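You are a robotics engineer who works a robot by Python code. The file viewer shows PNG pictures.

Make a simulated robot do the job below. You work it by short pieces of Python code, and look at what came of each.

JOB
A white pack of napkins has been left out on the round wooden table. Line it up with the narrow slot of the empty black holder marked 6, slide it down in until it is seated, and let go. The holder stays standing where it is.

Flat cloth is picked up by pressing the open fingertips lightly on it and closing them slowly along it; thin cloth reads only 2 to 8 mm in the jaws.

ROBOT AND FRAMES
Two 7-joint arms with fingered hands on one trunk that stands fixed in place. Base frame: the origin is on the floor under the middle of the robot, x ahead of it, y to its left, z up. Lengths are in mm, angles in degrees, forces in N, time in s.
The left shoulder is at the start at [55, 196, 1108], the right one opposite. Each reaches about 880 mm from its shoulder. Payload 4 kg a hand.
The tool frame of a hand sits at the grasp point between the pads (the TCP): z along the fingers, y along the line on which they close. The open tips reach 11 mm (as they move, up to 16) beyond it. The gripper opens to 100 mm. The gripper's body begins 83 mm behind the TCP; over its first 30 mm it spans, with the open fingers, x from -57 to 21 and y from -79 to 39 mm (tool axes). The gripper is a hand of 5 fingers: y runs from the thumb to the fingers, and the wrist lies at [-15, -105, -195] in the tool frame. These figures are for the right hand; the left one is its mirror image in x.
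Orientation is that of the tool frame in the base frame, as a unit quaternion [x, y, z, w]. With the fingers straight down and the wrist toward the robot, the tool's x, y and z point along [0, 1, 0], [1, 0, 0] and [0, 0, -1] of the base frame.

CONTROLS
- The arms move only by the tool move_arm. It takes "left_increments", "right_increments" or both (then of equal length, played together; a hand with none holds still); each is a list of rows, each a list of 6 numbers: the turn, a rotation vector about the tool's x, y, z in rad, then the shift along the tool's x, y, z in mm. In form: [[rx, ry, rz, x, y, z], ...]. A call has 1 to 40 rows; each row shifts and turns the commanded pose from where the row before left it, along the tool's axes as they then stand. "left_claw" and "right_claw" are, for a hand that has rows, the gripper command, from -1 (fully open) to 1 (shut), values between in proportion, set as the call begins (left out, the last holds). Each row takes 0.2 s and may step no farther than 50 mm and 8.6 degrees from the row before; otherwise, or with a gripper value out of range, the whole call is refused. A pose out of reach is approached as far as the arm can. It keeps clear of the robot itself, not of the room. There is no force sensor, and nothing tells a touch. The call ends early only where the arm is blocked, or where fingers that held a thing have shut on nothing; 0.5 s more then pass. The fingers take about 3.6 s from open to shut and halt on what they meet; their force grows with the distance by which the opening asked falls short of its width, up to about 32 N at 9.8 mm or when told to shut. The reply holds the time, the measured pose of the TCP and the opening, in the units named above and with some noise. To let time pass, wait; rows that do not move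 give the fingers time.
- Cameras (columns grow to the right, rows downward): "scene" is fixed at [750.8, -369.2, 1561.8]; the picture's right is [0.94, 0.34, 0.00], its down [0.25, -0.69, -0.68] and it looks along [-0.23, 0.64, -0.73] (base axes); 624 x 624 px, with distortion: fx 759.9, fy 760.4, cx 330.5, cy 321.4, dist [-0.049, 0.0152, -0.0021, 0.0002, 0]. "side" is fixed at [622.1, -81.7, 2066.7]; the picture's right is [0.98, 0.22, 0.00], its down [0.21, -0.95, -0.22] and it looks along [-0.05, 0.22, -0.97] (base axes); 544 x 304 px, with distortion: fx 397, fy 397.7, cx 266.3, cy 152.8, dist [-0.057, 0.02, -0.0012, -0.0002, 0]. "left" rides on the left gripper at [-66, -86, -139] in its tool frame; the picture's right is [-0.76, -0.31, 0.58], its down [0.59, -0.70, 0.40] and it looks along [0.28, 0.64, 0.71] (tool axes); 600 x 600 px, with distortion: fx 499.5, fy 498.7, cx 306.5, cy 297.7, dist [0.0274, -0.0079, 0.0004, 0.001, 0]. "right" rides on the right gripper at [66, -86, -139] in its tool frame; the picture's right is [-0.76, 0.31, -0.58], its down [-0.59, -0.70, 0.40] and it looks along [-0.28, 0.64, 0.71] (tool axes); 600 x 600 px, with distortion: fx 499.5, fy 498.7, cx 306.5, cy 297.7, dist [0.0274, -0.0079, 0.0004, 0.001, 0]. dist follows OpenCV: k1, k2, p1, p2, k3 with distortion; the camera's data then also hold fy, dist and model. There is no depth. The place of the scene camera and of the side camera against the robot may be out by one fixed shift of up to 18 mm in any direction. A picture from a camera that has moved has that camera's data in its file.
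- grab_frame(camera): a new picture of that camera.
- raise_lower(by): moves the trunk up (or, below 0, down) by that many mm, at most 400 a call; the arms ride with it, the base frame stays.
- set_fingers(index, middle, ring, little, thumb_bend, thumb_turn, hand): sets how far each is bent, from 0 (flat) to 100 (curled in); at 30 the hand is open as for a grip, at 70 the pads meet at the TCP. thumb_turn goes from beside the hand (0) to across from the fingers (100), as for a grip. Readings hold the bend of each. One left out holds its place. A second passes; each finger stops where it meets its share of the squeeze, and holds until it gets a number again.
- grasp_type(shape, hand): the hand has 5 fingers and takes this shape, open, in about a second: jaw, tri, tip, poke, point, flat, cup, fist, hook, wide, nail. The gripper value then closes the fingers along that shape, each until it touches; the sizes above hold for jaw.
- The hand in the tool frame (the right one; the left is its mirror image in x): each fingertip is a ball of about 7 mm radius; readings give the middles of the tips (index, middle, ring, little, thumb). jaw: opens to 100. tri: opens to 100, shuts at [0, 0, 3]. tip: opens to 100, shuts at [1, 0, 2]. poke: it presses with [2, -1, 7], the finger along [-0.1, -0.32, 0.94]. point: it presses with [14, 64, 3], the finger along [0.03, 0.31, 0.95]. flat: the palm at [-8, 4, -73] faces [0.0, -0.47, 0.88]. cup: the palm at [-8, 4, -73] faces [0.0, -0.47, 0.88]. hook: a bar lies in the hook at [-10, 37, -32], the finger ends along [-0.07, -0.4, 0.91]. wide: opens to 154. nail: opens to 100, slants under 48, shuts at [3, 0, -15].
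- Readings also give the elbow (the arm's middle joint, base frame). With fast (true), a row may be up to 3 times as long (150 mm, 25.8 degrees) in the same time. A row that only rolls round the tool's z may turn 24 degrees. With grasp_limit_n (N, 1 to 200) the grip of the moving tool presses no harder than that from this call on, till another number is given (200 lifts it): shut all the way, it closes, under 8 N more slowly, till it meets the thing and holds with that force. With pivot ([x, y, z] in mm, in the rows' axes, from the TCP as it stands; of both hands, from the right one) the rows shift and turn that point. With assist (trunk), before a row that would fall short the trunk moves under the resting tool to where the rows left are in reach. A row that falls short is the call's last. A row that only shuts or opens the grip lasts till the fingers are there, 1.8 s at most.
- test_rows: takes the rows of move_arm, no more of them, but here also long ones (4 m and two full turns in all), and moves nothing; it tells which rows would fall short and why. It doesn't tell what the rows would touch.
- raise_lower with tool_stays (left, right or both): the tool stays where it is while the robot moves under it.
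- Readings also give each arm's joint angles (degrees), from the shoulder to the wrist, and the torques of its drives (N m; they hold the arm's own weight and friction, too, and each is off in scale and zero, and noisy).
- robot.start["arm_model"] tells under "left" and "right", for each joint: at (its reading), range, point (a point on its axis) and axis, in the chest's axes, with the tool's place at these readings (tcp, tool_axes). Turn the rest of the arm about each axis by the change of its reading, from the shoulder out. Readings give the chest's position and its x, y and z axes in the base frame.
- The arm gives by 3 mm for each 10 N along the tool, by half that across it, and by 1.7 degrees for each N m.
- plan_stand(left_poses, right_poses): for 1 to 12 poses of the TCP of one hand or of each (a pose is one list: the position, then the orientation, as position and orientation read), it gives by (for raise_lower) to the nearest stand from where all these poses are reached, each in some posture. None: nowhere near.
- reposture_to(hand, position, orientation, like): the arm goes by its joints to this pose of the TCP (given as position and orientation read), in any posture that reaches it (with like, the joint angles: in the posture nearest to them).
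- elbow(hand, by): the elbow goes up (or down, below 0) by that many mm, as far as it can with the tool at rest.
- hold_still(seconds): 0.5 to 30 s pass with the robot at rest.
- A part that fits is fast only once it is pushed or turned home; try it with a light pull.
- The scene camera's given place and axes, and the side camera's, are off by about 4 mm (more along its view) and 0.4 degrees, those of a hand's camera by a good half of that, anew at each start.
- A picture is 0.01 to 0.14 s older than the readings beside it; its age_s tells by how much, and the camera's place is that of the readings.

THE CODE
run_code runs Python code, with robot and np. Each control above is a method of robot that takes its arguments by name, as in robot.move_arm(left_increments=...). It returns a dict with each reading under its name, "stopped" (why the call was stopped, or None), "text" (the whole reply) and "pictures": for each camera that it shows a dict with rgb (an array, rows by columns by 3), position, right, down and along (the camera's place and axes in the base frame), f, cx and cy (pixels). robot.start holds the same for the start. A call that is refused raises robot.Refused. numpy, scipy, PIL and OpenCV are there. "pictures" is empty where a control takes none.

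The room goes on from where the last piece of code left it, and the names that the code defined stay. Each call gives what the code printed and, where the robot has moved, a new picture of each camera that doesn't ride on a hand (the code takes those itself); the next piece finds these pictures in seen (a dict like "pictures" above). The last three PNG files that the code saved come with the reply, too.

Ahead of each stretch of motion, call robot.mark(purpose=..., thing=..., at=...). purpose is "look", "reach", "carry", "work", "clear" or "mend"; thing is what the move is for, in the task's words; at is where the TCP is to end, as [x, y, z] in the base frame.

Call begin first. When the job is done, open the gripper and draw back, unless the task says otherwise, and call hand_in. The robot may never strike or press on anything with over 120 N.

Request:
begin()

```text
The code runs in /workdir/runs/start0.
clock: 0.0
left_position: [542.9, 308.3, 1153.0]
left_orientation: [0.708, 0.706, 0.0, 0.0]
left_gripper_width: 99.7
left_shape: jaw
left_bend: [30.0, 30.0, 30.0, 30.0, 30.0, 98.0]
left_fingertips: [[-6.1, 54.7, -0.7], [10.8, 57.0, 3.4], [28.0, 58.0, 0.2], [43.0, 52.6, -20.7], [-0.3, -58.2, 3.1]]
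left_joint angles: [85.9, 47.9, -27.6, 100.4, 61.9, -115.2, 29.0]
left_joint torques: [15.72, 2.06, 4.41, 1.23, -0.53, 0.62, -0.04]
left_elbow: [295.1, 441.0, 1088.8]
right_position: [613.0, -216.5, 1069.1]
right_orientation: [0.707, 0.707, -0.001, 0.0]
right_gripper_width: 100.1
right_shape: jaw
right_bend: [30.0, 30.0, 30.0, 30.0, 30.0, 98.0]
right_fingertips: [[6.3, 56.1, 0.4], [-11.1, 56.7, 3.6], [-27.4, 56.3, 0.4], [-42.9, 52.8, -21.0], [0.2, -58.7, 2.9]]
right_joint angles: [79.6, 36.8, -35.7, 97.7, 50.1, -106.2, 34.4]
right_joint torques: [19.27, 2.02, 5.06, 2.01, -0.47, 0.68, -0.03]
right_elbow: [334.6, -386.8, 1049.5]
trunk travel left (down, up): [-307.0, 440.0]
chest position: [35.9, 0.0, 1110.0]
chest axes: [[0.9931, 0.0, -0.1169], [0.0, 1.0, 0.0], [0.1169, 0.0, 0.9931]]
at 0 s; pictures: scene, side
```

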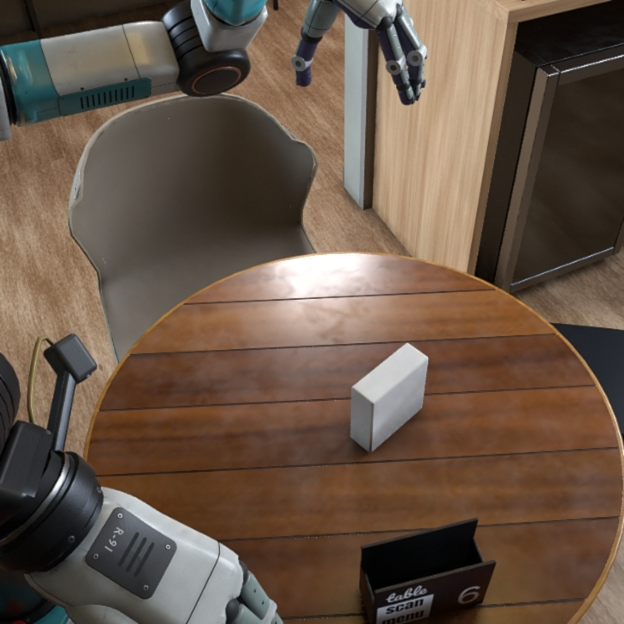

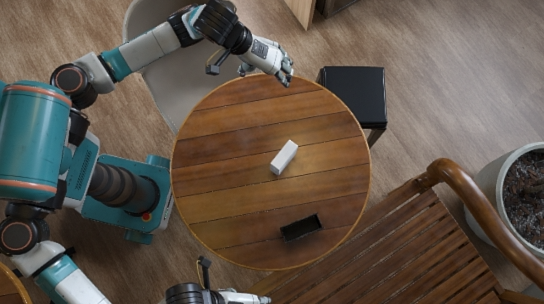

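```python
from PIL import Image
import cv2
S=robot.start
print(S.keys())
for k,p in S['pictures'].items():
    print(k,{a:b for a,b in p.items() if a!='rgb'})
print(S['arm_model'])
def crop(p,box,s,name):
    im=Image.fromarray(p['rgb']).crop(box); im=im.resize((im.width*s,im.height*s),Image.BICUBIC); im.save(name)
P=S['pictures']
crop(P['scene'],(330,330,450,470),8,'a.png')
crop(P['scene'],(340,500,520,624),6,'b.png')
crop(P['side'],(250,125,340,255),9,'c.png')
```

```text
dict_keys(['stopped', 'text', 'clock', 'left_position', 'left_orientation', 'left_gripper_width', 'left_shape', 'left_bend', 'left_fingertips', 'left_joint angles', 'left_joint torques', 'left_elbow', 'right_position', 'right_orientation', 'right_gripper_width', 'right_shape', 'right_bend', 'right_fingertips', 'right_joint angles', 'right_joint torques', 'right_elbow', 'trunk travel left (down, up)', 'chest position', 'chest axes', 'pictures', 'arm_model'])
scene {'position': array([ 750.8, -369.2, 1561.8]), 'right': array([0.9406, 0.3394, 0.    ]), 'down': array([ 0.248 , -0.6872, -0.6828]), 'along': array([-0.2317,  0.6423, -0.7306]), 'f': 759.9, 'cx': 330.5, 'cy': 321.4, 'fy': 760.4, 'dist': array([-0.049 ,  0.0152, -0.0021,  0.0002,  0.    ]), 'model': 'radial', 'age_s': 0.053}
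right {'position': array([ 527.9, -150.3, 1210.3]), 'right': array([ 0.3081, -0.7571,  0.5761]), 'down': array([-0.703 , -0.5892, -0.3982]), 'along': array([ 0.6409, -0.2823, -0.7138]), 'f': 499.5, 'cx': 306.5, 'cy': 297.7, 'fy': 498.7, 'dist': array([ 0.0274, -0.0079,  0.0004,  0.001 ,  0.    ]), 'model': 'radial', 'age_s': 0.025}
left {'position': array([ 457.6,  241. , 1292.9]), 'right': array([-0.3079, -0.7564, -0.5771]), 'down': array([-0.7035,  0.5895, -0.3972]), 'along': array([ 0.6406,  0.2837, -0.7136]), 'f': 499.5, 'cx': 306.5, 'cy': 297.7, 'fy': 498.7, 'dist': array([ 0.0274, -0.0079,  0.0004,  0.001 ,  0.    ]), 'model': 'radial', 'age_s': 0.023}
side {'position': array([ 622.1,  -81.7, 2066.7]), 'right': array([0.9755, 0.2202, 0.    ]), 'down': array([ 0.2146, -0.9506, -0.2241]), 'along': array([-0.0494,  0.2186, -0.9746]), 'f': 397.0, 'cx': 266.3, 'cy': 152.8, 'fy': 397.7, 'dist': array([-0.057 ,  0.02  , -0.0012, -0.0002,  0.    ]), 'model': 'radial', 'age_s': 0.036}
{'left': {'at': [85.92, 47.92, -27.58, 100.36, 61.87, -115.17, 28.99], 'range': [[-66.0, 170.0], [-23.0, 147.0], [-147.0, 147.0], [2.0, 144.0], [-164.0, 164.0], [-115.0, 115.0], [-172.0, 172.0]], 'point': [[19.5, 125.2, 0.3], [19.5, 196.1, 0.3], [88.3, 272.6, -4.6], [261.2, 441.4, 10.2], [311.7, 417.5, 100.1], [371.7, 323.0, 284.2], [409.7, 323.0, 244.4]], 'axis': [[0.0, -1.0, 0.0], [0.0706, 0.0, 0.9975], [-0.6685, -0.7422, 0.0473], [0.6236, -0.594, -0.5083], [-0.2785, 0.4387, -0.8544], [-0.3502, -0.8747, -0.335], [-0.691, -0.0002, 0.7229]], 'slides': [False, False, False, False, False, False, False], 'tcp': [498.9, 308.0, 102.8], 'tool_axes': [[-0.0002, 1.0, 0.0001], [0.9932, 0.0002, 0.1168], [0.1168, 0.0001, -0.9932]]}, 'right': {'at': [79.57, 36.85, -35.68, 97.73, 50.07, -106.16, 34.44], 'range':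 [[-66.0, 170.0], [-23.0, 147.0], [-147.0, 147.0], [2.0, 144.0], [-164.0, 164.0], [-115.0, 115.0], [-172.0, 172.0]], 'point': [[19.5, -125.3, 0.3], [19.5, -196.2, 0.3], [100.5, -258.0, -14.6], [304.5, -387.9, -26.9], [368.8, -349.0, 47.6], [450.7, -231.9, 208.9], [488.7, -231.9, 169.1]], 'axis': [[0.0, -1.0, 0.0], [-0.1805, 0.0, -0.9836], [0.7871, -0.5997, -0.1445], [-0.3738, -0.65, 0.6616], [0.3803, 0.5432, 0.7485], [0.4088, -0.8247, 0.3908], [0.691, 0.0, -0.7229]], 'slides': [False, False, False, False, False, False, False], 'tcp': [578.0, -216.9, 27.5], 'tool_axes': [[0.0001, 1.0, 0.0001], [0.9932, -0.0001, 0.1168], [0.1168, 0.0001, -0.9932]]}}
at 0 s; pictures: a.png, b.png, c.png
```

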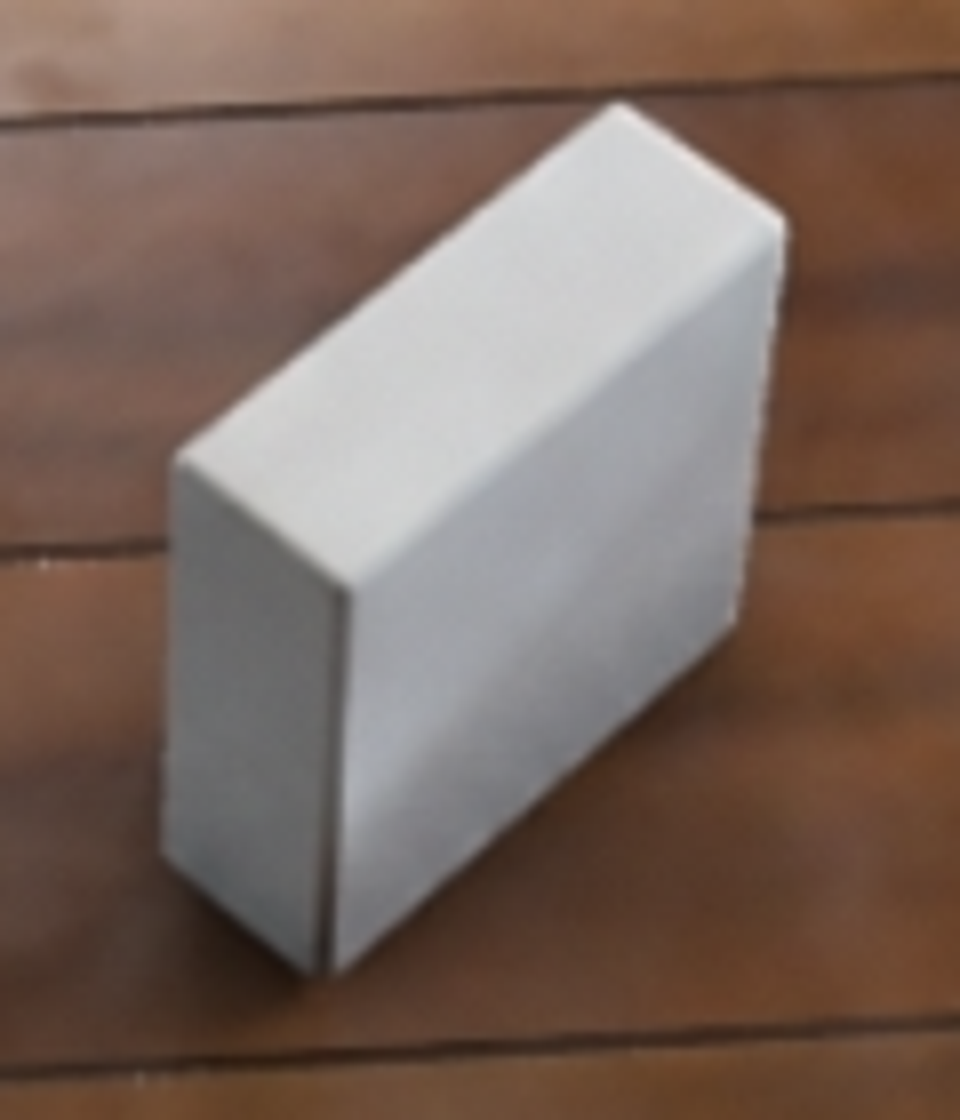

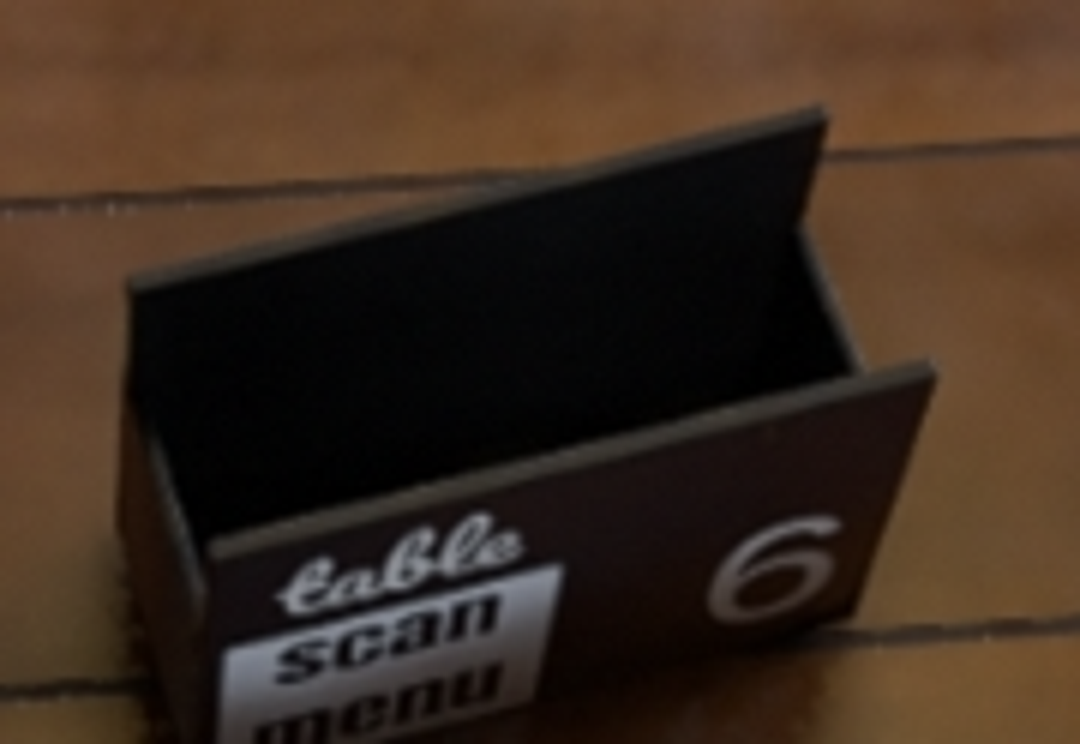

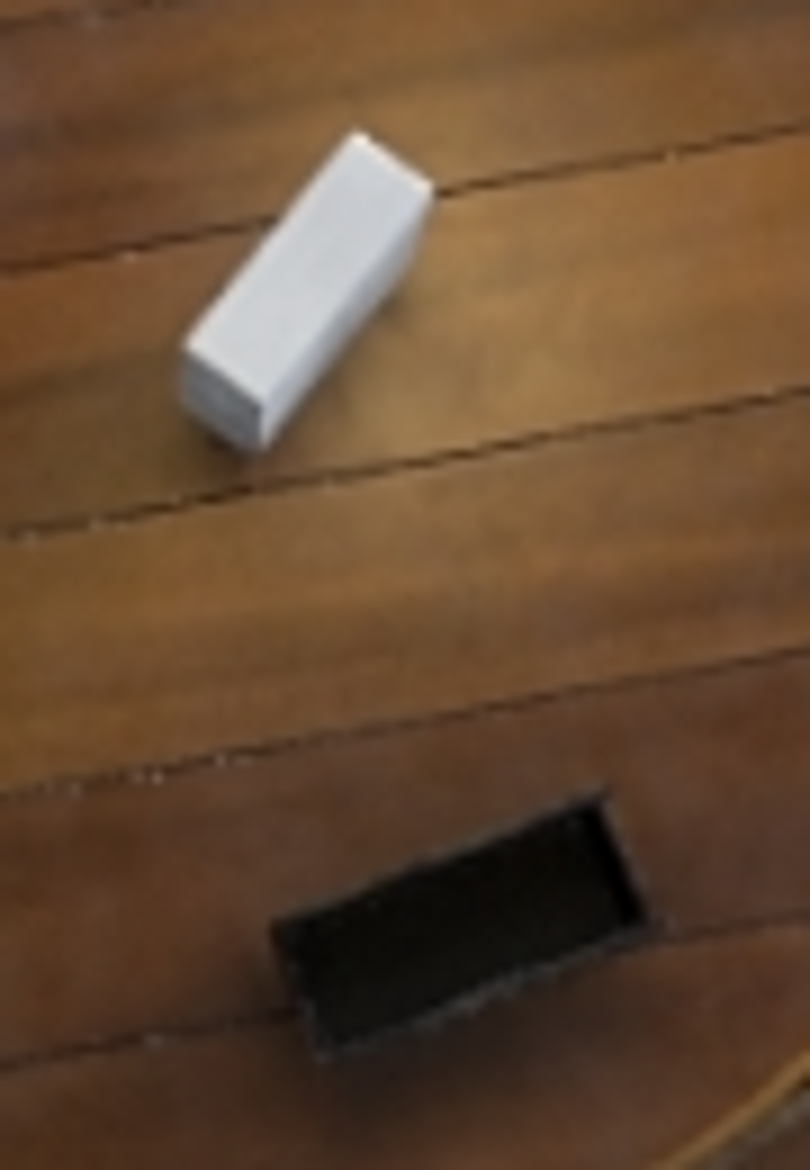

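```python
from scipy.spatial.transform import Rotation as Rot
from scipy.optimize import least_squares
def K(p): return np.array([[p['f'],0,p['cx']],[0,p['fy'],p['cy']],[0,0,1]])
def RM(p):
    M=np.array([p['right'],p['down'],p['along']]).T
    u,_,vt=np.linalg.svd(M); return u@vt
def ray(p,uv):
    n=cv2.undistortPoints(np.array([[uv]],float),K(p),np.array(p['dist']))[0,0]
    d=RM(p)@np.array([n[0],n[1],1]); return np.array(p['position']),d/np.linalg.norm(d)
def proj(p,X):
    X=np.atleast_2d(np.array(X,float)); c=(X-p['position'])@RM(p)
    return cv2.projectPoints(c,np.zeros(3),np.zeros(3),K(p),np.array(p['dist']))[0][:,0]
def tri(rs):
    A=np.zeros((3,3));b=np.zeros(3)
    for o,d in rs:
        M=np.eye(3)-np.outer(d,d);A+=M;b+=M@o
    X=np.linalg.solve(A,b)
    return X,[np.linalg.norm(np.cross(X-o,d)) for o,d in rs]
def onz(p,uv,z):
    o,d=ray(p,uv); return o+d*(z-o[2])/d[2]
def un(uv,box,s): return (box[0]+uv[0]/s-.5,box[1]+uv[1]/s-.5)
np.set_printoptions(precision=2,suppress=True)
sc_p=[un(u,(330,330),8) for u in [(175,457),(347,595),(790,220),(620,97)]]
si_p=[un(u,(250,125),9) for u in [(184,347),(264,403),(436,187),(357,130)]]
sc_h=[un(u,(340,500),6) for u in [(128,278),(210,560),(938,375),(822,104)]]
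si_h=[un(u,(250,125),9) for u in [(268,918),(320,1062),(660,925),(603,788)]]
for a,b in list(zip(sc_p,si_p))+list(zip(sc_h,si_h)):
    print(tri([ray(P['scene'],a),ray(P['side'],b)]))
Image.fromarray(P['right']['rgb']).save('a.png');Image.fromarray(P['left']['rgb']).save('b.png')
```

```text
(array([581.9 , 162.31, 852.4 ]), [np.float64(3.204508144842706), np.float64(3.2045081448426553)])
(array([612.97, 149.81, 848.31]), [np.float64(3.0080373774497535), np.float64(3.0080373774497513)])
(array([655.73, 236.97, 853.43]), [np.float64(3.295448461287501), np.float64(3.2954484612876085)])
(array([624.56, 250.62, 855.33]), [np.float64(3.4199950017889402), np.float64(3.419995001789003)])
(array([653.44, -20.83, 838.98]), [np.float64(4.431254766870283), np.float64(4.4312547668703655)])
(array([681.26, -63.64, 838.47]), [np.float64(4.9258954467681955), np.float64(4.925895446768413)])
(array([785.15,   5.06, 845.05]), [np.float64(6.391005887731044), np.float64(6.391005887730882)])
(array([756.3 ,  45.6 , 849.26]), [np.float64(5.809976972235633), np.float64(5.809976972235428)])
at 0 s; pictures: a.png, b.png
```

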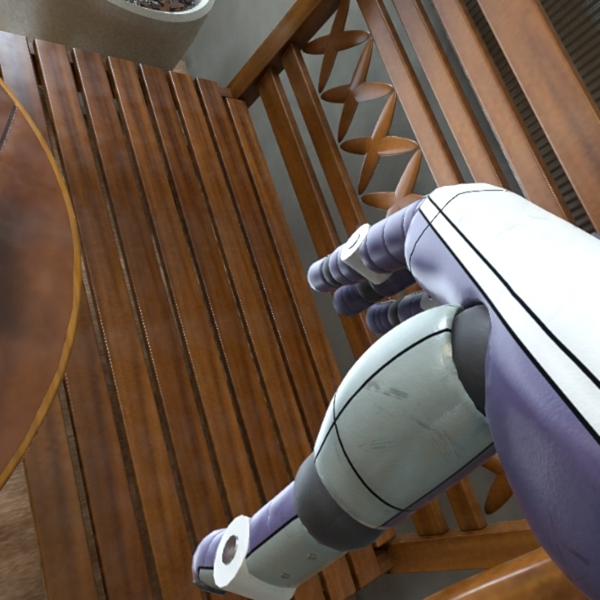

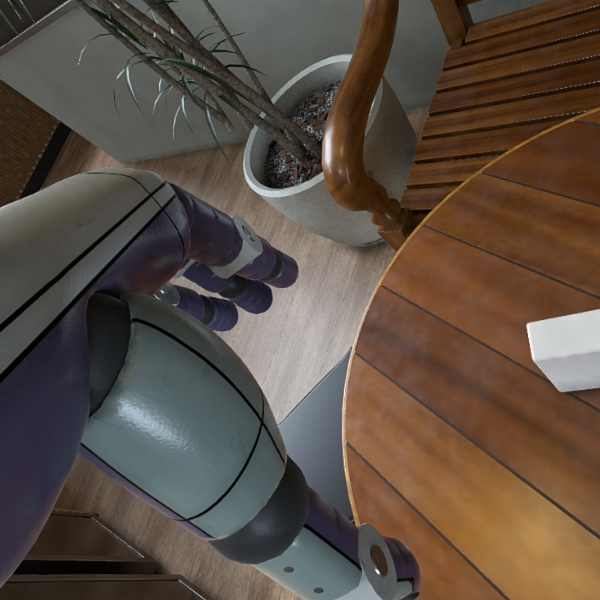

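```python
def grab(cam,n=4):
    ps=[robot.grab_frame(camera=cam)['pictures'][cam] for _ in range(n)]
    p=dict(ps[-1]); p['rgb']=np.mean([q['rgb'].astype(float) for q in ps],0).round().astype(np.uint8)
    for k in ['position','right','down','along']: p[k]=np.mean([q[k] for q in ps],0)
    return p
A0={c:grab(c,5) for c in ['scene','side','left','right']}
def crop(p,box,s,name,g=1.0,pts=None,lines=None):
    a=(255*(p['rgb']/255.)**g).astype(np.uint8)
    im=Image.fromarray(a).crop(box); im=im.resize((im.width*s,im.height*s),Image.BICUBIC)
    a=np.array(im)
    f=lambda u:(int(round((u[0]+.5-box[0])*s)),int(round((u[1]+.5-box[1])*s)))
    if pts is not None:
        for u in pts: cv2.circle(a,f(u),3,(255,0,0),-1)
    if lines is not None:
        for u,v in lines: cv2.line(a,f(u),f(v),(0,255,0),1,cv2.LINE_AA)
    Image.fromarray(a).save(name)
def tips(S,h):
    R=Rot.from_quat(S[h+'_orientation']).as_matrix()
    return np.array(S[h+'_fingertips'])@R.T+S[h+'_position']
crop(A0['scene'],(270,0,450,130),6,'a.png',0.7,proj(A0['scene'],tips(S,'left')))
crop(A0['left'],(500,290,600,410),9,'b.png')
crop(A0['scene'],(340,500,520,624),6,'c.png',0.5)
# heights
def hbelow(p,X,uv):
    o,d=ray(p,uv); t=((X[:2]-o[:2])@d[:2])/(d[:2]@d[:2]); return o+t*d
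for top,bot in [((175,457),(160,852)),((347,595),(325,985)),((790,220),(737,625))]:
    X=onz(P['scene'],un(top,(330,330),8),852); print(X,hbelow(P['scene'],X,un(bot,(330,330),8)))
for top,bot in [((128,278),(115,530)),((938,375),(855,615)),((822,104),(800,228))]:
    X=onz(P['scene'],un(top,(340,500),6),835); print(X,hbelow(P['scene'],X,un(bot,(340,500),6)))
```

```text
[584.8  163.78 852.  ] [584.49 163.68 749.6 ]
[616.49 148.17 852.  ] [617.22 148.36 749.99]
[658.68 239.28 852.  ] [659.7  239.43 748.7 ]
[657.09 -17.38 835.  ] [657.7  -17.22 731.92]
[792.02  11.77 835.  ] [792.84  11.68 735.62]
[762.2   55.41 835.  ] [764.66  55.33 790.13]
at 0 s; pictures: a.png, b.png, c.png
```

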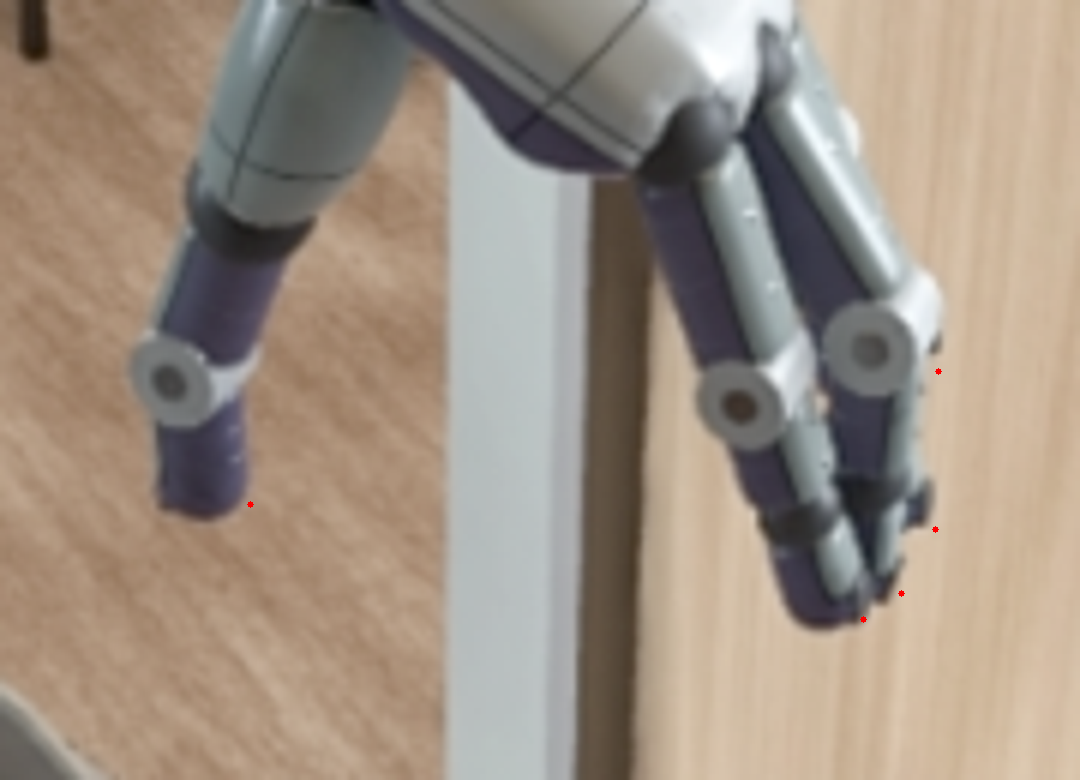

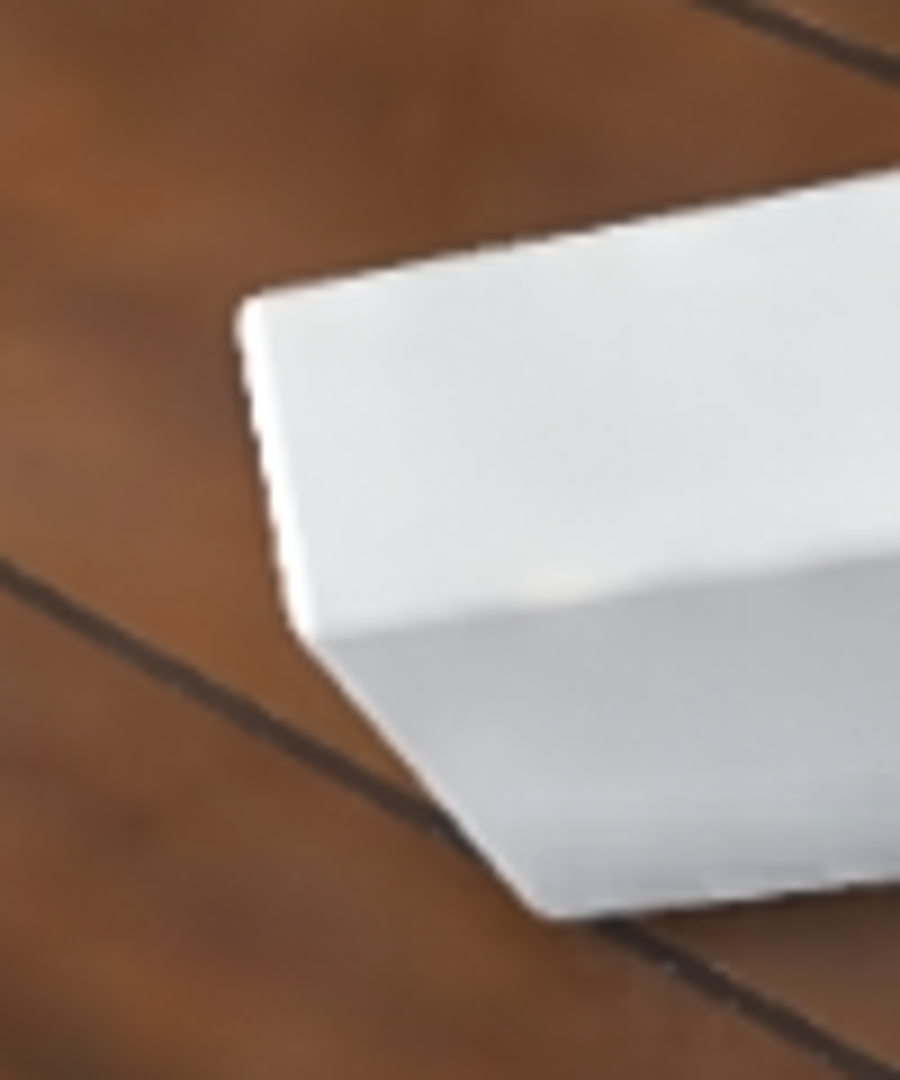

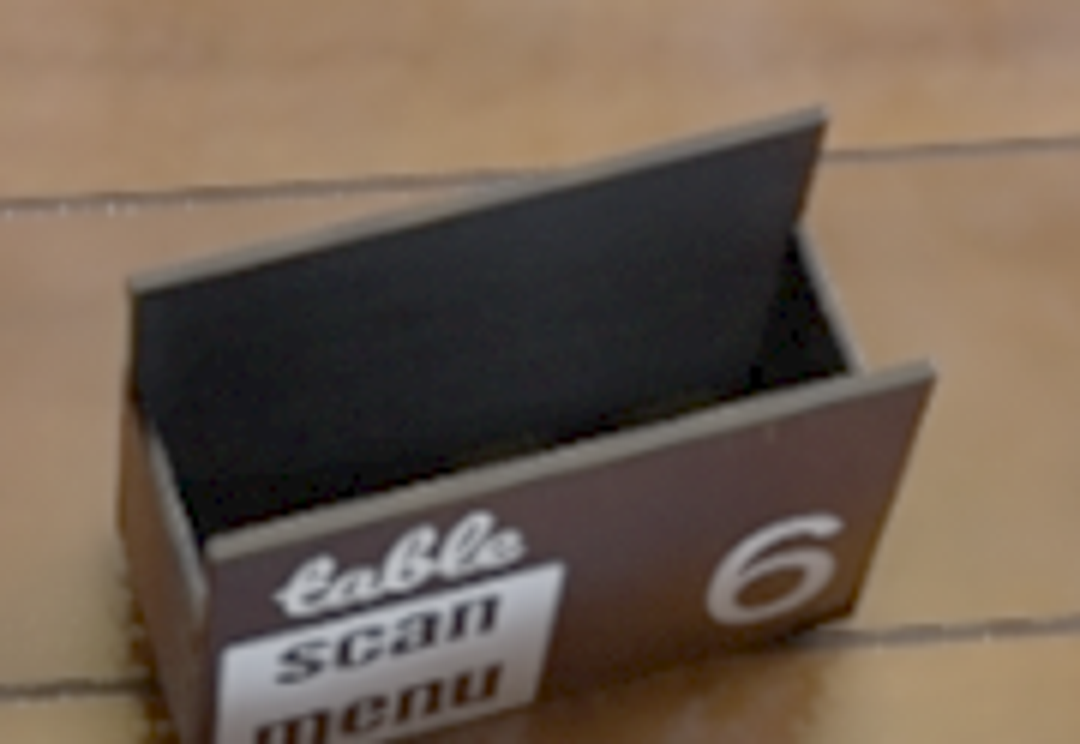

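```python
def crop2(p,box,s,name,lo,hi):
    a=np.clip((p['rgb'].astype(float)-lo)/(hi-lo),0,1)
    im=Image.fromarray((255*a).astype(np.uint8)).crop(box); im.resize((im.width*s,im.height*s),Image.BICUBIC).save(name)
A0['scene']=grab('scene',12);A0['side']=grab('side',12)
crop2(A0['scene'],(340,500,520,624),6,'a.png',0,30)
crop2(A0['side'],(270,200,335,255),16,'b.png',0,90)
pts=np.vstack([proj(A0['side'],tips(S,'left')),proj(A0['side'],tips(S,'right'))])
crop(A0['side'],(160,0,400,304),4,'c.png',0.7,pts)
```

```text
at 0 s; pictures: a.png, b.png, c.png
```

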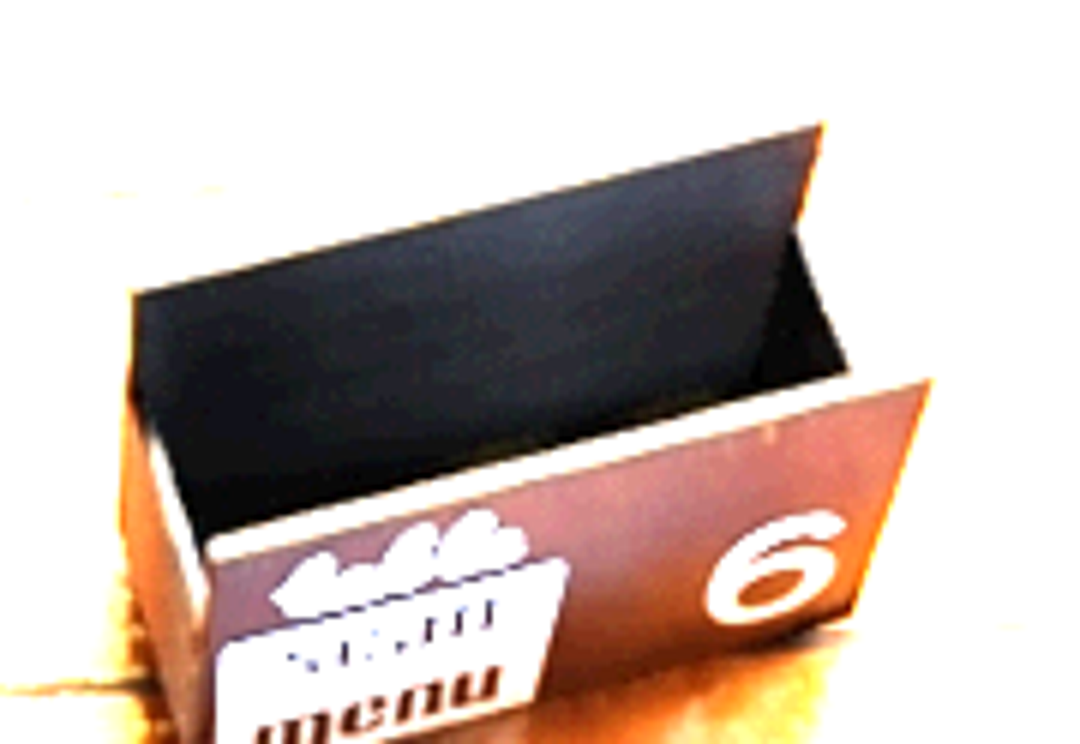

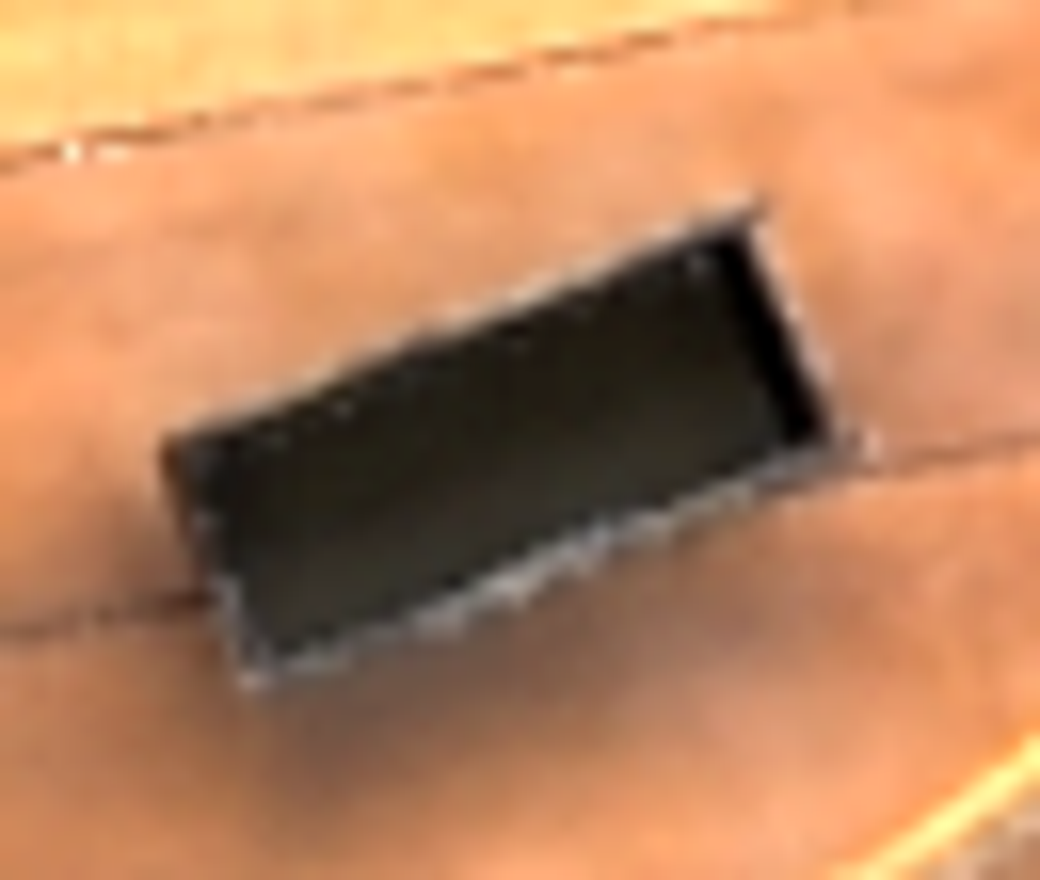

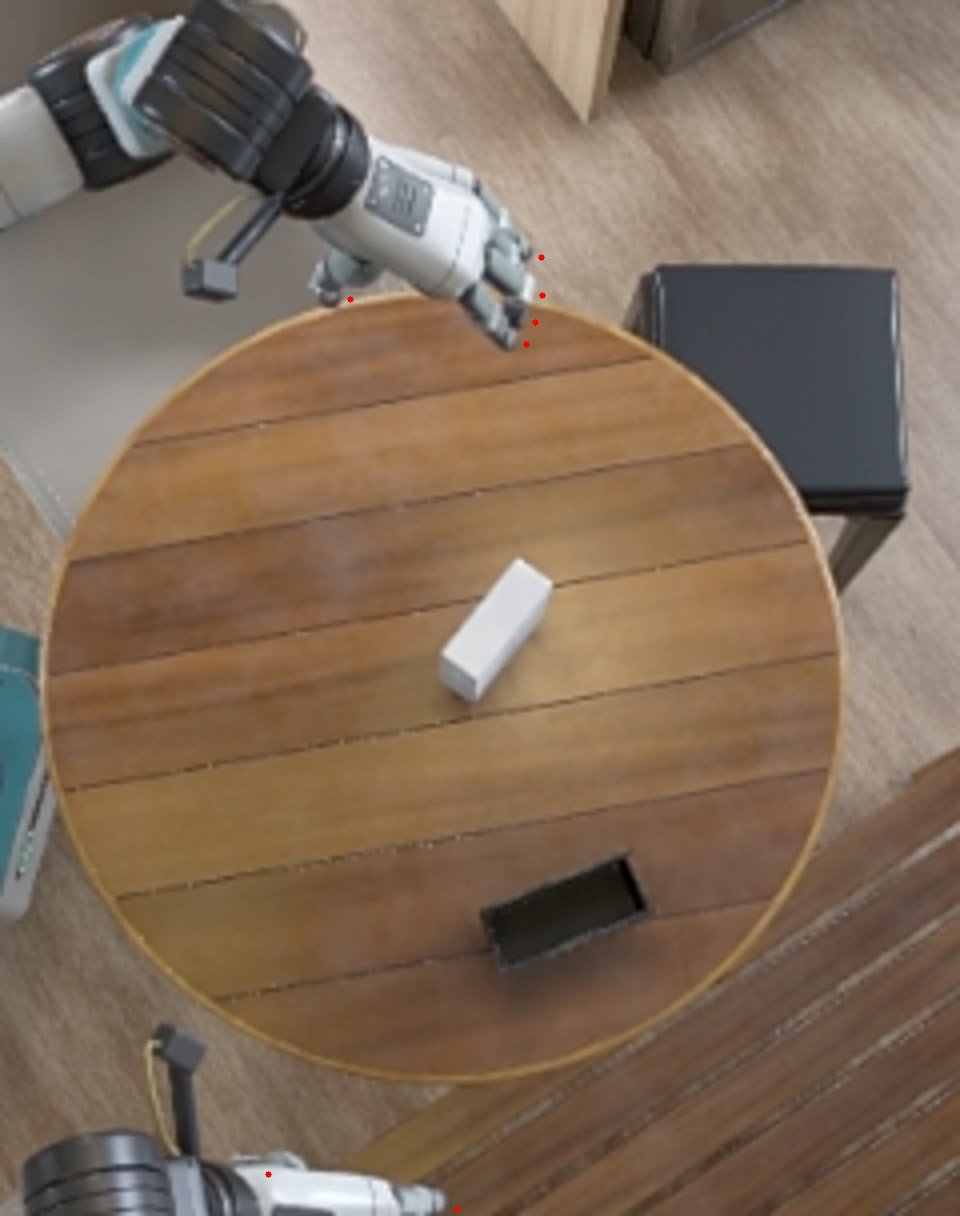

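```python
from scipy.ndimage import map_coordinates
def adj(p,v,sh=np.zeros(3)):
    q=dict(p); M=RM(p); q['position']=np.array(p['position'])+M@v[3:6]+sh
    M=M@Rot.from_rotvec(np.radians(v[:3])).as_matrix()
    q['right'],q['down'],q['along']=M.T; return q
# plank ends in side crop
L=[(135,443),(70,561),(50,675),(65,790),(120,897),(215,1000)]
Rr=[(650,360),(745,445),(808,542),(835,654),(828,769),(770,899)]
for a,b in zip(L,Rr):
    X=onz(A0['side'],un(a,(160,0),4),745);Y=onz(A0['side'],un(b,(160,0),4),745)
    d=Y-X;t=np.arctan2(d[1],d[0]);print(X,Y,np.degrees(t),X[:2]@[-np.sin(.3926),np.cos(.3926)])
for c,us in [('scene',[(185,303),(495,289),(131,354),(558,334),(101,410),(597,386),(97,475),(620,448),(617,517)]),('left',[(349,443),(356,353),(383,287),(425,226),(483,173),(577,121)]),('right',[(14,108),(78,260)])]:
    for u in us:
        X=onz(A0[c],u,745);print(c,u,X,X[:2]@[-np.sin(.3926),np.cos(.3926)])
crop(A0['left'],(150,200,450,600),3,'a.png',0.6,proj(A0['left'],tips(S,'left')))
crop(A0['side'],(225,50,305,100),12,'b.png',0.7,proj(A0['side'],tips(S,'left')))
```

```text
[271.35 307.46 745.  ] [697.53 483.06 745.  ] 22.393142497863586 180.25147443557864
[244.35 191.82 745.  ] [793.97 423.61 745.  ] 22.867332346018486 83.73433748570149
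[254.56  91.7  745.  ] [862.88 348.86 745.  ] 22.915447490770973 -12.665244096828733
[293.21   0.36 745.  ] [902.07 256.45 745.  ] 22.81241490267171 -111.85084483563317
[361.08 -74.63 745.  ] [912.62 158.1  745.  ] 22.87843407898394 -207.09959330756672
[ 457.89 -137.33  745.  ] [883.85  41.54 745.  ] 22.7786213977204 -302.0691319335974
scene (185, 303) [272.51 309.98 745.  ] 182.13728528125384
scene (495, 289) [706.27 498.46 745.  ] 190.32431654786856
scene (131, 354) [246.91 193.   745.  ] 83.85334091052496
scene (558, 334) [811.61 437.34 745.  ] 93.55489196485524
scene (101, 410) [258.84  92.72 745.  ] -13.360072902884703
scene (597, 386) [876.6  358.56 745.  ] -4.101805139621305
scene (97, 475) [307.15   3.77 745.  ] -114.0343403917168
scene (620, 448) [916.46 265.52 745.  ] -105.31059355714382
scene (617, 517) [922.8  163.65 745.  ] -201.86116637425005
left (349, 443) [713.58 484.91 745.  ] 175.00496110770004
left (356, 353) [815.49 425.34 745.  ] 80.97513039127223
left (383, 287) [877.88 348.27 745.  ] -14.099555920248712
left (425, 226) [919.5  254.93 745.  ] -116.25797009980226
left (483, 173) [931.73 154.75 745.  ] -213.49603442156086
left (577, 121) [905.74  37.52 745.  ] -311.86206615404694
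right (14, 108) [904.6   46.12 745.  ] -303.4824445694227
right (78, 260) [800.06 -97.68 745.  ] -396.3475699670084
at 0 s; pictures: a.png, b.png
```

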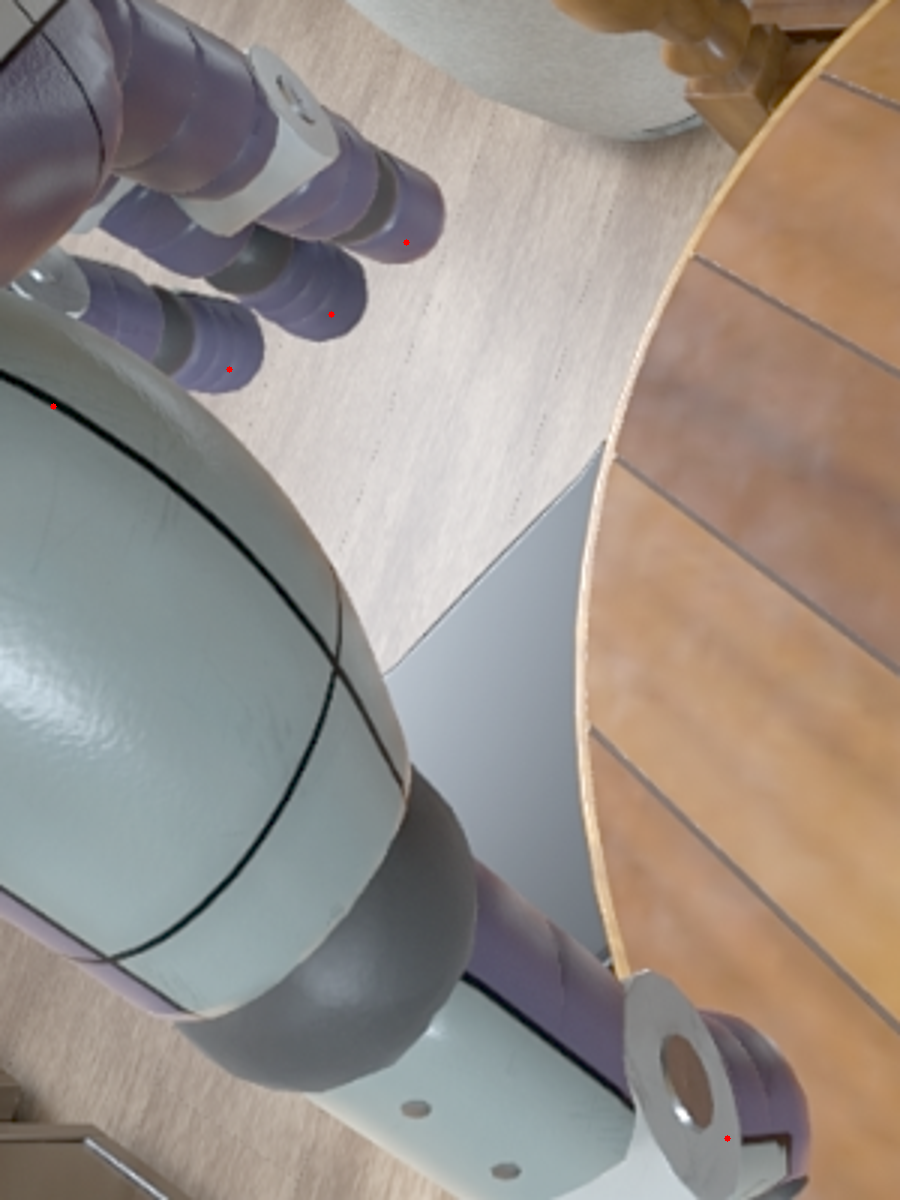

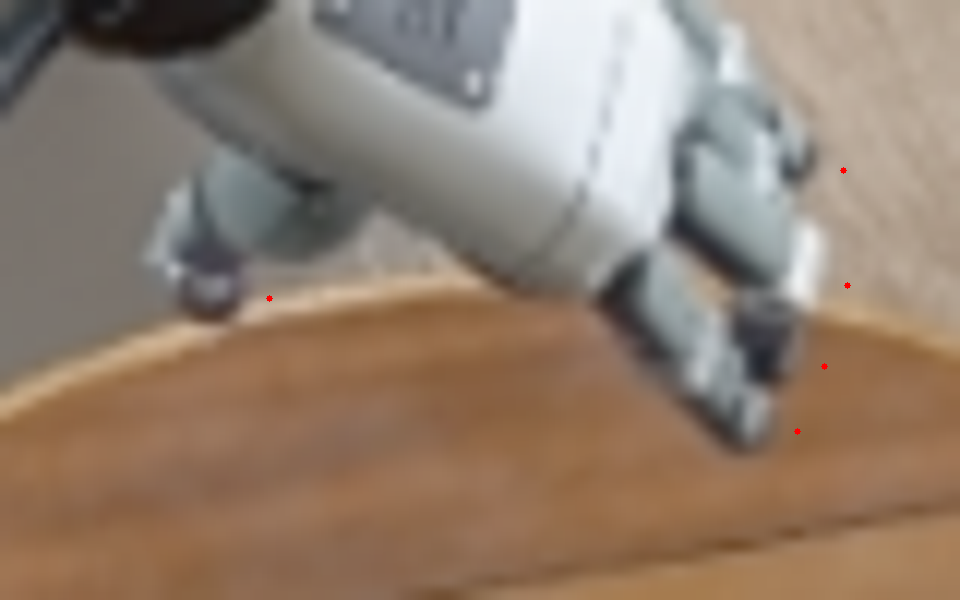

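```python
def gray(p): return p['rgb'].astype(float)@[.5,.4,.1]
def ridge(p,X0,X1,n=30,w=4,mode='dark',thr=8):
    g=gray(p); ts=np.linspace(0,1,n); X=X0+np.outer(ts,X1-X0); U=proj(p,X);U2=proj(p,X+(X1-X0)*1e-3)
    out=[]
    H,W=g.shape
    for u,u2,x in zip(U,U2,X):
        if (x-p['position'])@p['along']<0.6*np.linalg.norm(x-p['position']): continue
        if not(w+2<u[0]<W-w-3 and w+2<u[1]<H-w-3): continue
        t=(u2-u)/np.linalg.norm(u2-u);nn=np.array([-t[1],t[0]]);s=np.arange(-w-2,w+2.01,.1)
        pr=np.mean([map_coordinates(g,(u+k*t+np.outer(s,nn))[:,::-1].T,order=3,prefilter=False) for k in (-2,-1,0,1,2)],0)
        if mode=='dark': r=np.minimum(pr[:-40],pr[40:])*.3+.35*(pr[:-40]+pr[40:])-pr[20:-20]
        elif mode=='bright': r=pr[20:-20]-.5*(pr[:-40]+pr[40:])
        else: r=np.abs(pr[25:-15]-pr[15:-25])
        i=np.argmax(r)
        if r[i]>thr and 0<i<len(r)-1: out.append(u+nn*s[20+i])
    return out
def rays(p,U):
    n=cv2.undistortPoints(np.array(U,float).reshape(-1,1,2),K(p),np.array(p['dist']))[:,0]
    return np.c_[n,np.ones(len(n))]@RM(p).T
def onzs(p,U,z):
    d=rays(p,U);o=np.array(p['position']);return o+d*((z-o[2])/d[:,2])[:,None]
pl={}
ends=[(onz(A0['side'],un(a,(160,0),4),745),onz(A0['side'],un(b,(160,0),4),745)) for a,b in zip(L,Rr)]
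for c,w,off in [('side',2,0),('scene',5,3),('left',7,-8),('right',8,-3)]:
    for i,(X,Y) in enumerate(ends):
        o=np.array([-.38,.92,0])*off
        U=ridge(A0[c],X+.02*(Y-X)+o,Y+o,60,w)
        if len(U)>3:
            # robust line
            Z=onzs(A0[c],U,745); best=None
            for _ in range(200):
                a,b=np.random.choice(len(U),2,replace=False); d=Z[b]-Z[a];d/=np.linalg.norm(d)
                m=np.linalg.norm(np.cross(Z-Z[a],d),axis=1)<(1.5 if c=='side' else .8)
                if best is None or m.sum()>best.sum(): best=m
            pl[c,i]=np.array(U)[best]; print(c,i,len(U),best.sum())
rim={'side':[un(a,(160,0),4) for a in L+Rr],
 'scene':[(185,303),(495,289),(131,354),(558,334),(101,410),(595,386),(620,448),(617,517)],
 'left':[un(a,(150,200),3) for a in [(591,728),(615,458),(694,255),(822,76)]]+[(483,173),(577,121)],
 'right':[(15,106)]}
def boxpt(b,zt,s):  # b: x,y,yaw,L,W,H
    a=np.radians(b[2]);u=np.array([np.cos(a),np.sin(a),0]);v=np.array([-np.sin(a),np.cos(a),0])
    return np.array([b[0],b[1],zt])+u*s[0]*b[3]/2+v*s[1]*b[4]/2+np.array([0,0,b[5]*s[2]])
pts=[]
for s,u in [((-1,1,1),(173,455)),((-1,-1,1),(347,595)),((1,-1,1),(792,220)),((1,1,1),(620,95)),((-1,1,0),(160,853)),((-1,-1,0),(323,988)),((1,-1,0),(737,627))]: pts.append(('scene','p',s,un(u,(330,330),8),.5))
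for s,u in zip([(-1,1,1),(-1,-1,1),(1,-1,1),(1,1,1)],si_p): pts.append(('side','p',s,u,.5))
for s,u in [((1,-1,1),(232,298)),((1,1,1),(293,642)),((1,1,0),(540,924))]: pts.append(('left','p',s,un(u,(500,290),9),.7))
for s,u in [((-1,1,1),(126,277)),((-1,-1,1),(212,562)),((1,-1,1),(938,376)),((1,1,1),(822,103)),((-1,1,0),(115,530)),((1,-1,0),(855,615))]: pts.append(('scene','h',s,un(u,(340,500),6),.5 if s[2] else 1))
for s,u in [((-1,1,1),(175,435)),((-1,-1,1),(245,700)),((1,-1,1),(875,455)),((1,1,1),(765,195))]: pts.append(('side','h',s,un(u,(270,200),16),.8))
TL=tips(S,'left')
tp=[('scene',TL[4],un((212,486),(270,0),6),2),('scene',TL[0],un((818,597),(270,0),6),2),('side',TL[4],un((218,292),(225,50),12),1),('side',TL[0],un((738,420),(225,50),12),1)]
cams=['scene','side','left','right']
def unpack(x):
    sh=x[:3];C={c:adj(A0[c],x[3+6*i:9+6*i],sh if i<2 else np.zeros(3)) for i,c in enumerate(cams)}
    y=x[27:]
    return C,y[0],y[1],y[2:8],y[8:11],y[11:17],y[17:23]
def res(x):
    C,zt,th,ds,circ,pb,hb=unpack(x)
    r=[x[:3]/9]
    for i in range(4): r.append(x[3+6*i:9+6*i]/(np.array([.25,.25,.25,2.3,2.3,4])*(1 if i<2 else .6)))
    n=np.array([-np.sin(np.radians(th)),np.cos(np.radians(th))])
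    for (c,i),U in pl.items(): r.append((onzs(C[c],U,zt)[:,:2]@n-ds[i])/(2 if c=='side' else 1.0))
    for c,U in rim.items(): r.append((np.linalg.norm(onzs(C[c],U,zt)[:,:2]-circ[:2],axis=1)-circ[2])/2.5)
    for c,o,s,u,sg in pts: r.append((proj(C[c],boxpt(pb if o=='p' else hb,zt,s))[0]-u)/sg)
    for c,X,u,sg in tp: r.append((proj(C[c],X)[0]-u)/sg)
    return np.concatenate(r)
x0=np.r_[np.zeros(27),745,22.8,180,84,-13,-112,-207,-302,580,180,335,620,200,64,100,35,102,720,0,33,123,50,100]
sol=least_squares(res,x0,loss='soft_l1');x1=sol.x
sd=np.sqrt(np.diag(np.linalg.inv(sol.jac.T@sol.jac)))
print(x1[:3],x1[3:27].reshape(4,6));print(unpack(x1)[1:]);print(sd[27:]);print(res(x1)[-56:])
```

```text
side 0 60 60
side 1 60 60
side 2 53 53
side 3 60 60
side 4 51 51
side 5 30 30
scene 0 60 60
scene 1 60 60
scene 2 51 51
scene 3 60 60
scene 4 49 41
scene 5 34 26
left 0 27 27
left 1 31 31
left 2 26 24
left 3 20 20
left 4 14 14
[11.52  4.2   0.14] [[-0.08 -0.44  0.34  0.16 -0.48  7.37]
 [-0.16 -0.06 -0.13  0.5   0.93 -2.76]
 [ 0.05  0.04  0.04  0.57 -0.17 -0.14]
 [-0.01 -0.03 -0.02 -0.22  0.15 -0.2 ]]
(np.float64(758.3918281650047), np.float64(23.120602527922966), array([ 163.62,   68.79,  -24.63, -124.04, -218.6 , -312.46]), array([590.57, 171.7 , 330.97]), array([627.53, 196.04,  64.51,  97.93,  34.97, 101.85]), array([728.74, -10.75,  34.31, 123.1 ,  50.69,  98.4 ]))
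[4.18 0.14 2.5  2.15 2.04 2.19 2.56 3.08 1.42 1.97 2.58 1.26 1.49 0.31
 0.93 0.53 1.19 1.9  2.47 0.27 1.17 0.66 2.1 ]
[-0.72 -0.01 -0.3  -0.8   0.31 -0.08 -0.43  0.35  0.89  0.43  0.49 -0.12
  0.6  -0.32 -0.26 -0.09 -0.28  1.25 -0.1   0.93 -0.2   0.19  0.44  0.22
  0.05 -0.35 -0.59  0.52 -0.32 -0.12  0.26  0.23 -0.04 -0.46  0.16  0.37
 -0.12 -0.68 -0.26  0.62 -0.63  0.36  1.78 -0.36 -0.13 -0.41  0.29  0.23
 -0.7   0.28  0.26  0.21 -0.21 -0.21  0.29  0.21]
at 0 s; pictures: none, as the robot has not moved
```

```python
C,zt,th,ds,circ,pb,hb=unpack(x1)
def loc(b,X):
    a=np.radians(b[2]);d=np.array(X)-[b[0],b[1],zt];return np.array([d[0]*np.cos(a)+d[1]*np.sin(a),-d[0]*np.sin(a)+d[1]*np.cos(a),d[2]])
def glob(b,l):
    a=np.radians(b[2]);return np.array([b[0]+l[0]*np.cos(a)-l[1]*np.sin(a),b[1]+l[0]*np.sin(a)+l[1]*np.cos(a),zt+l[2]])
def onplane(p,uv,b,ax,val):
    o,d=ray(p,uv);o2=loc(b,o);d2=loc(b,o+d)-o2;return o2+d2*(val-o2[ax])/d2[ax]
for u in [(133,295),(824,123),(207,538),(930,358),(500,458),(505,483),(480,188),(484,208)]: print('top',onplane(C['scene'],un(u,(340,500),6),hb,2,hb[5]))
for u in [(797,228),(750,388),(135,400),(150,420)]: print('backwall',onplane(C['scene'],un(u,(340,500),6),hb,1,22))
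for u in [(745,340),(790,330)]: print('end wall',onplane(C['side'],un(u,(270,200),16),hb,0,58.3))
RL=Rot.from_quat(S['left_orientation']).as_matrix()
for n,a,b in [('PIP',(740,405),(290,97)),('IP',(168,381),(688,1080)),('DIP',(797,520),(355,198)),('tip',(820,592),(400,218))]:
    X,e=tri([ray(C['scene'],un(a,(270,0),6)),ray(C['left'],un(b,(150,200),3))]);print(n,(X-S['left_position'])@RL,e)
def edges(b,z=None):
    E=[]
    z=zt if z is None else z
    cs=[(-1,-1),(1,-1),(1,1),(-1,1)]
    for i in range(4):
        a,c=cs[i],cs[(i+1)%4]
        for h in (0,1):E.append((boxpt(b,z,a+(h,)),boxpt(b,z,c+(h,))))
        E.append((boxpt(b,z,a+(0,)),boxpt(b,z,a+(1,))))
    return E
crop(C['scene'],(340,500,520,624),6,'a.png',.5,lines=[proj(C['scene'],e) for e in edges(hb)])
crop(C['scene'],(270,0,450,130),6,'b.png',.7,proj(C['scene'],TL),lines=[proj(C['scene'],[t,t+[0,0,70]]) for t in TL])
```

```text
top [-61.18  21.86  98.4 ]
top [60.48 21.95 98.4 ]
top [-61.27 -21.21  98.4 ]
top [ 61.43 -22.31  98.4 ]
top [-11.95 -20.43  98.4 ]
top [-12.55 -24.63  98.4 ]
top [ 0.33 25.57 98.4 ]
top [-0.21 21.92 98.4 ]
backwall [60.93 22.   60.18]
backwall [60.39 22.   -3.06]
backwall [-59.9   22.    58.05]
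backwall [-56.98  22.    48.58]
end wall [58.3   2.82 14.33]
end wall [58.3   1.08 79.58]
PIP [-18.79  42.75 -40.78] [np.float64(0.6069170063425072), np.float64(0.6069170063422155)]
IP [-12.31 -58.77 -23.36] [np.float64(0.1589013489968291), np.float64(0.15890134899685415)]
DIP [ -9.68  50.62 -16.51] [np.float64(0.0031256032003527754), np.float64(0.0031256032004239966)]
tip [-9.14 55.28 -4.06] [np.float64(0.1606998625453539), np.float64(0.16069986254530444)]
at 0 s; pictures: a.png, b.png
```

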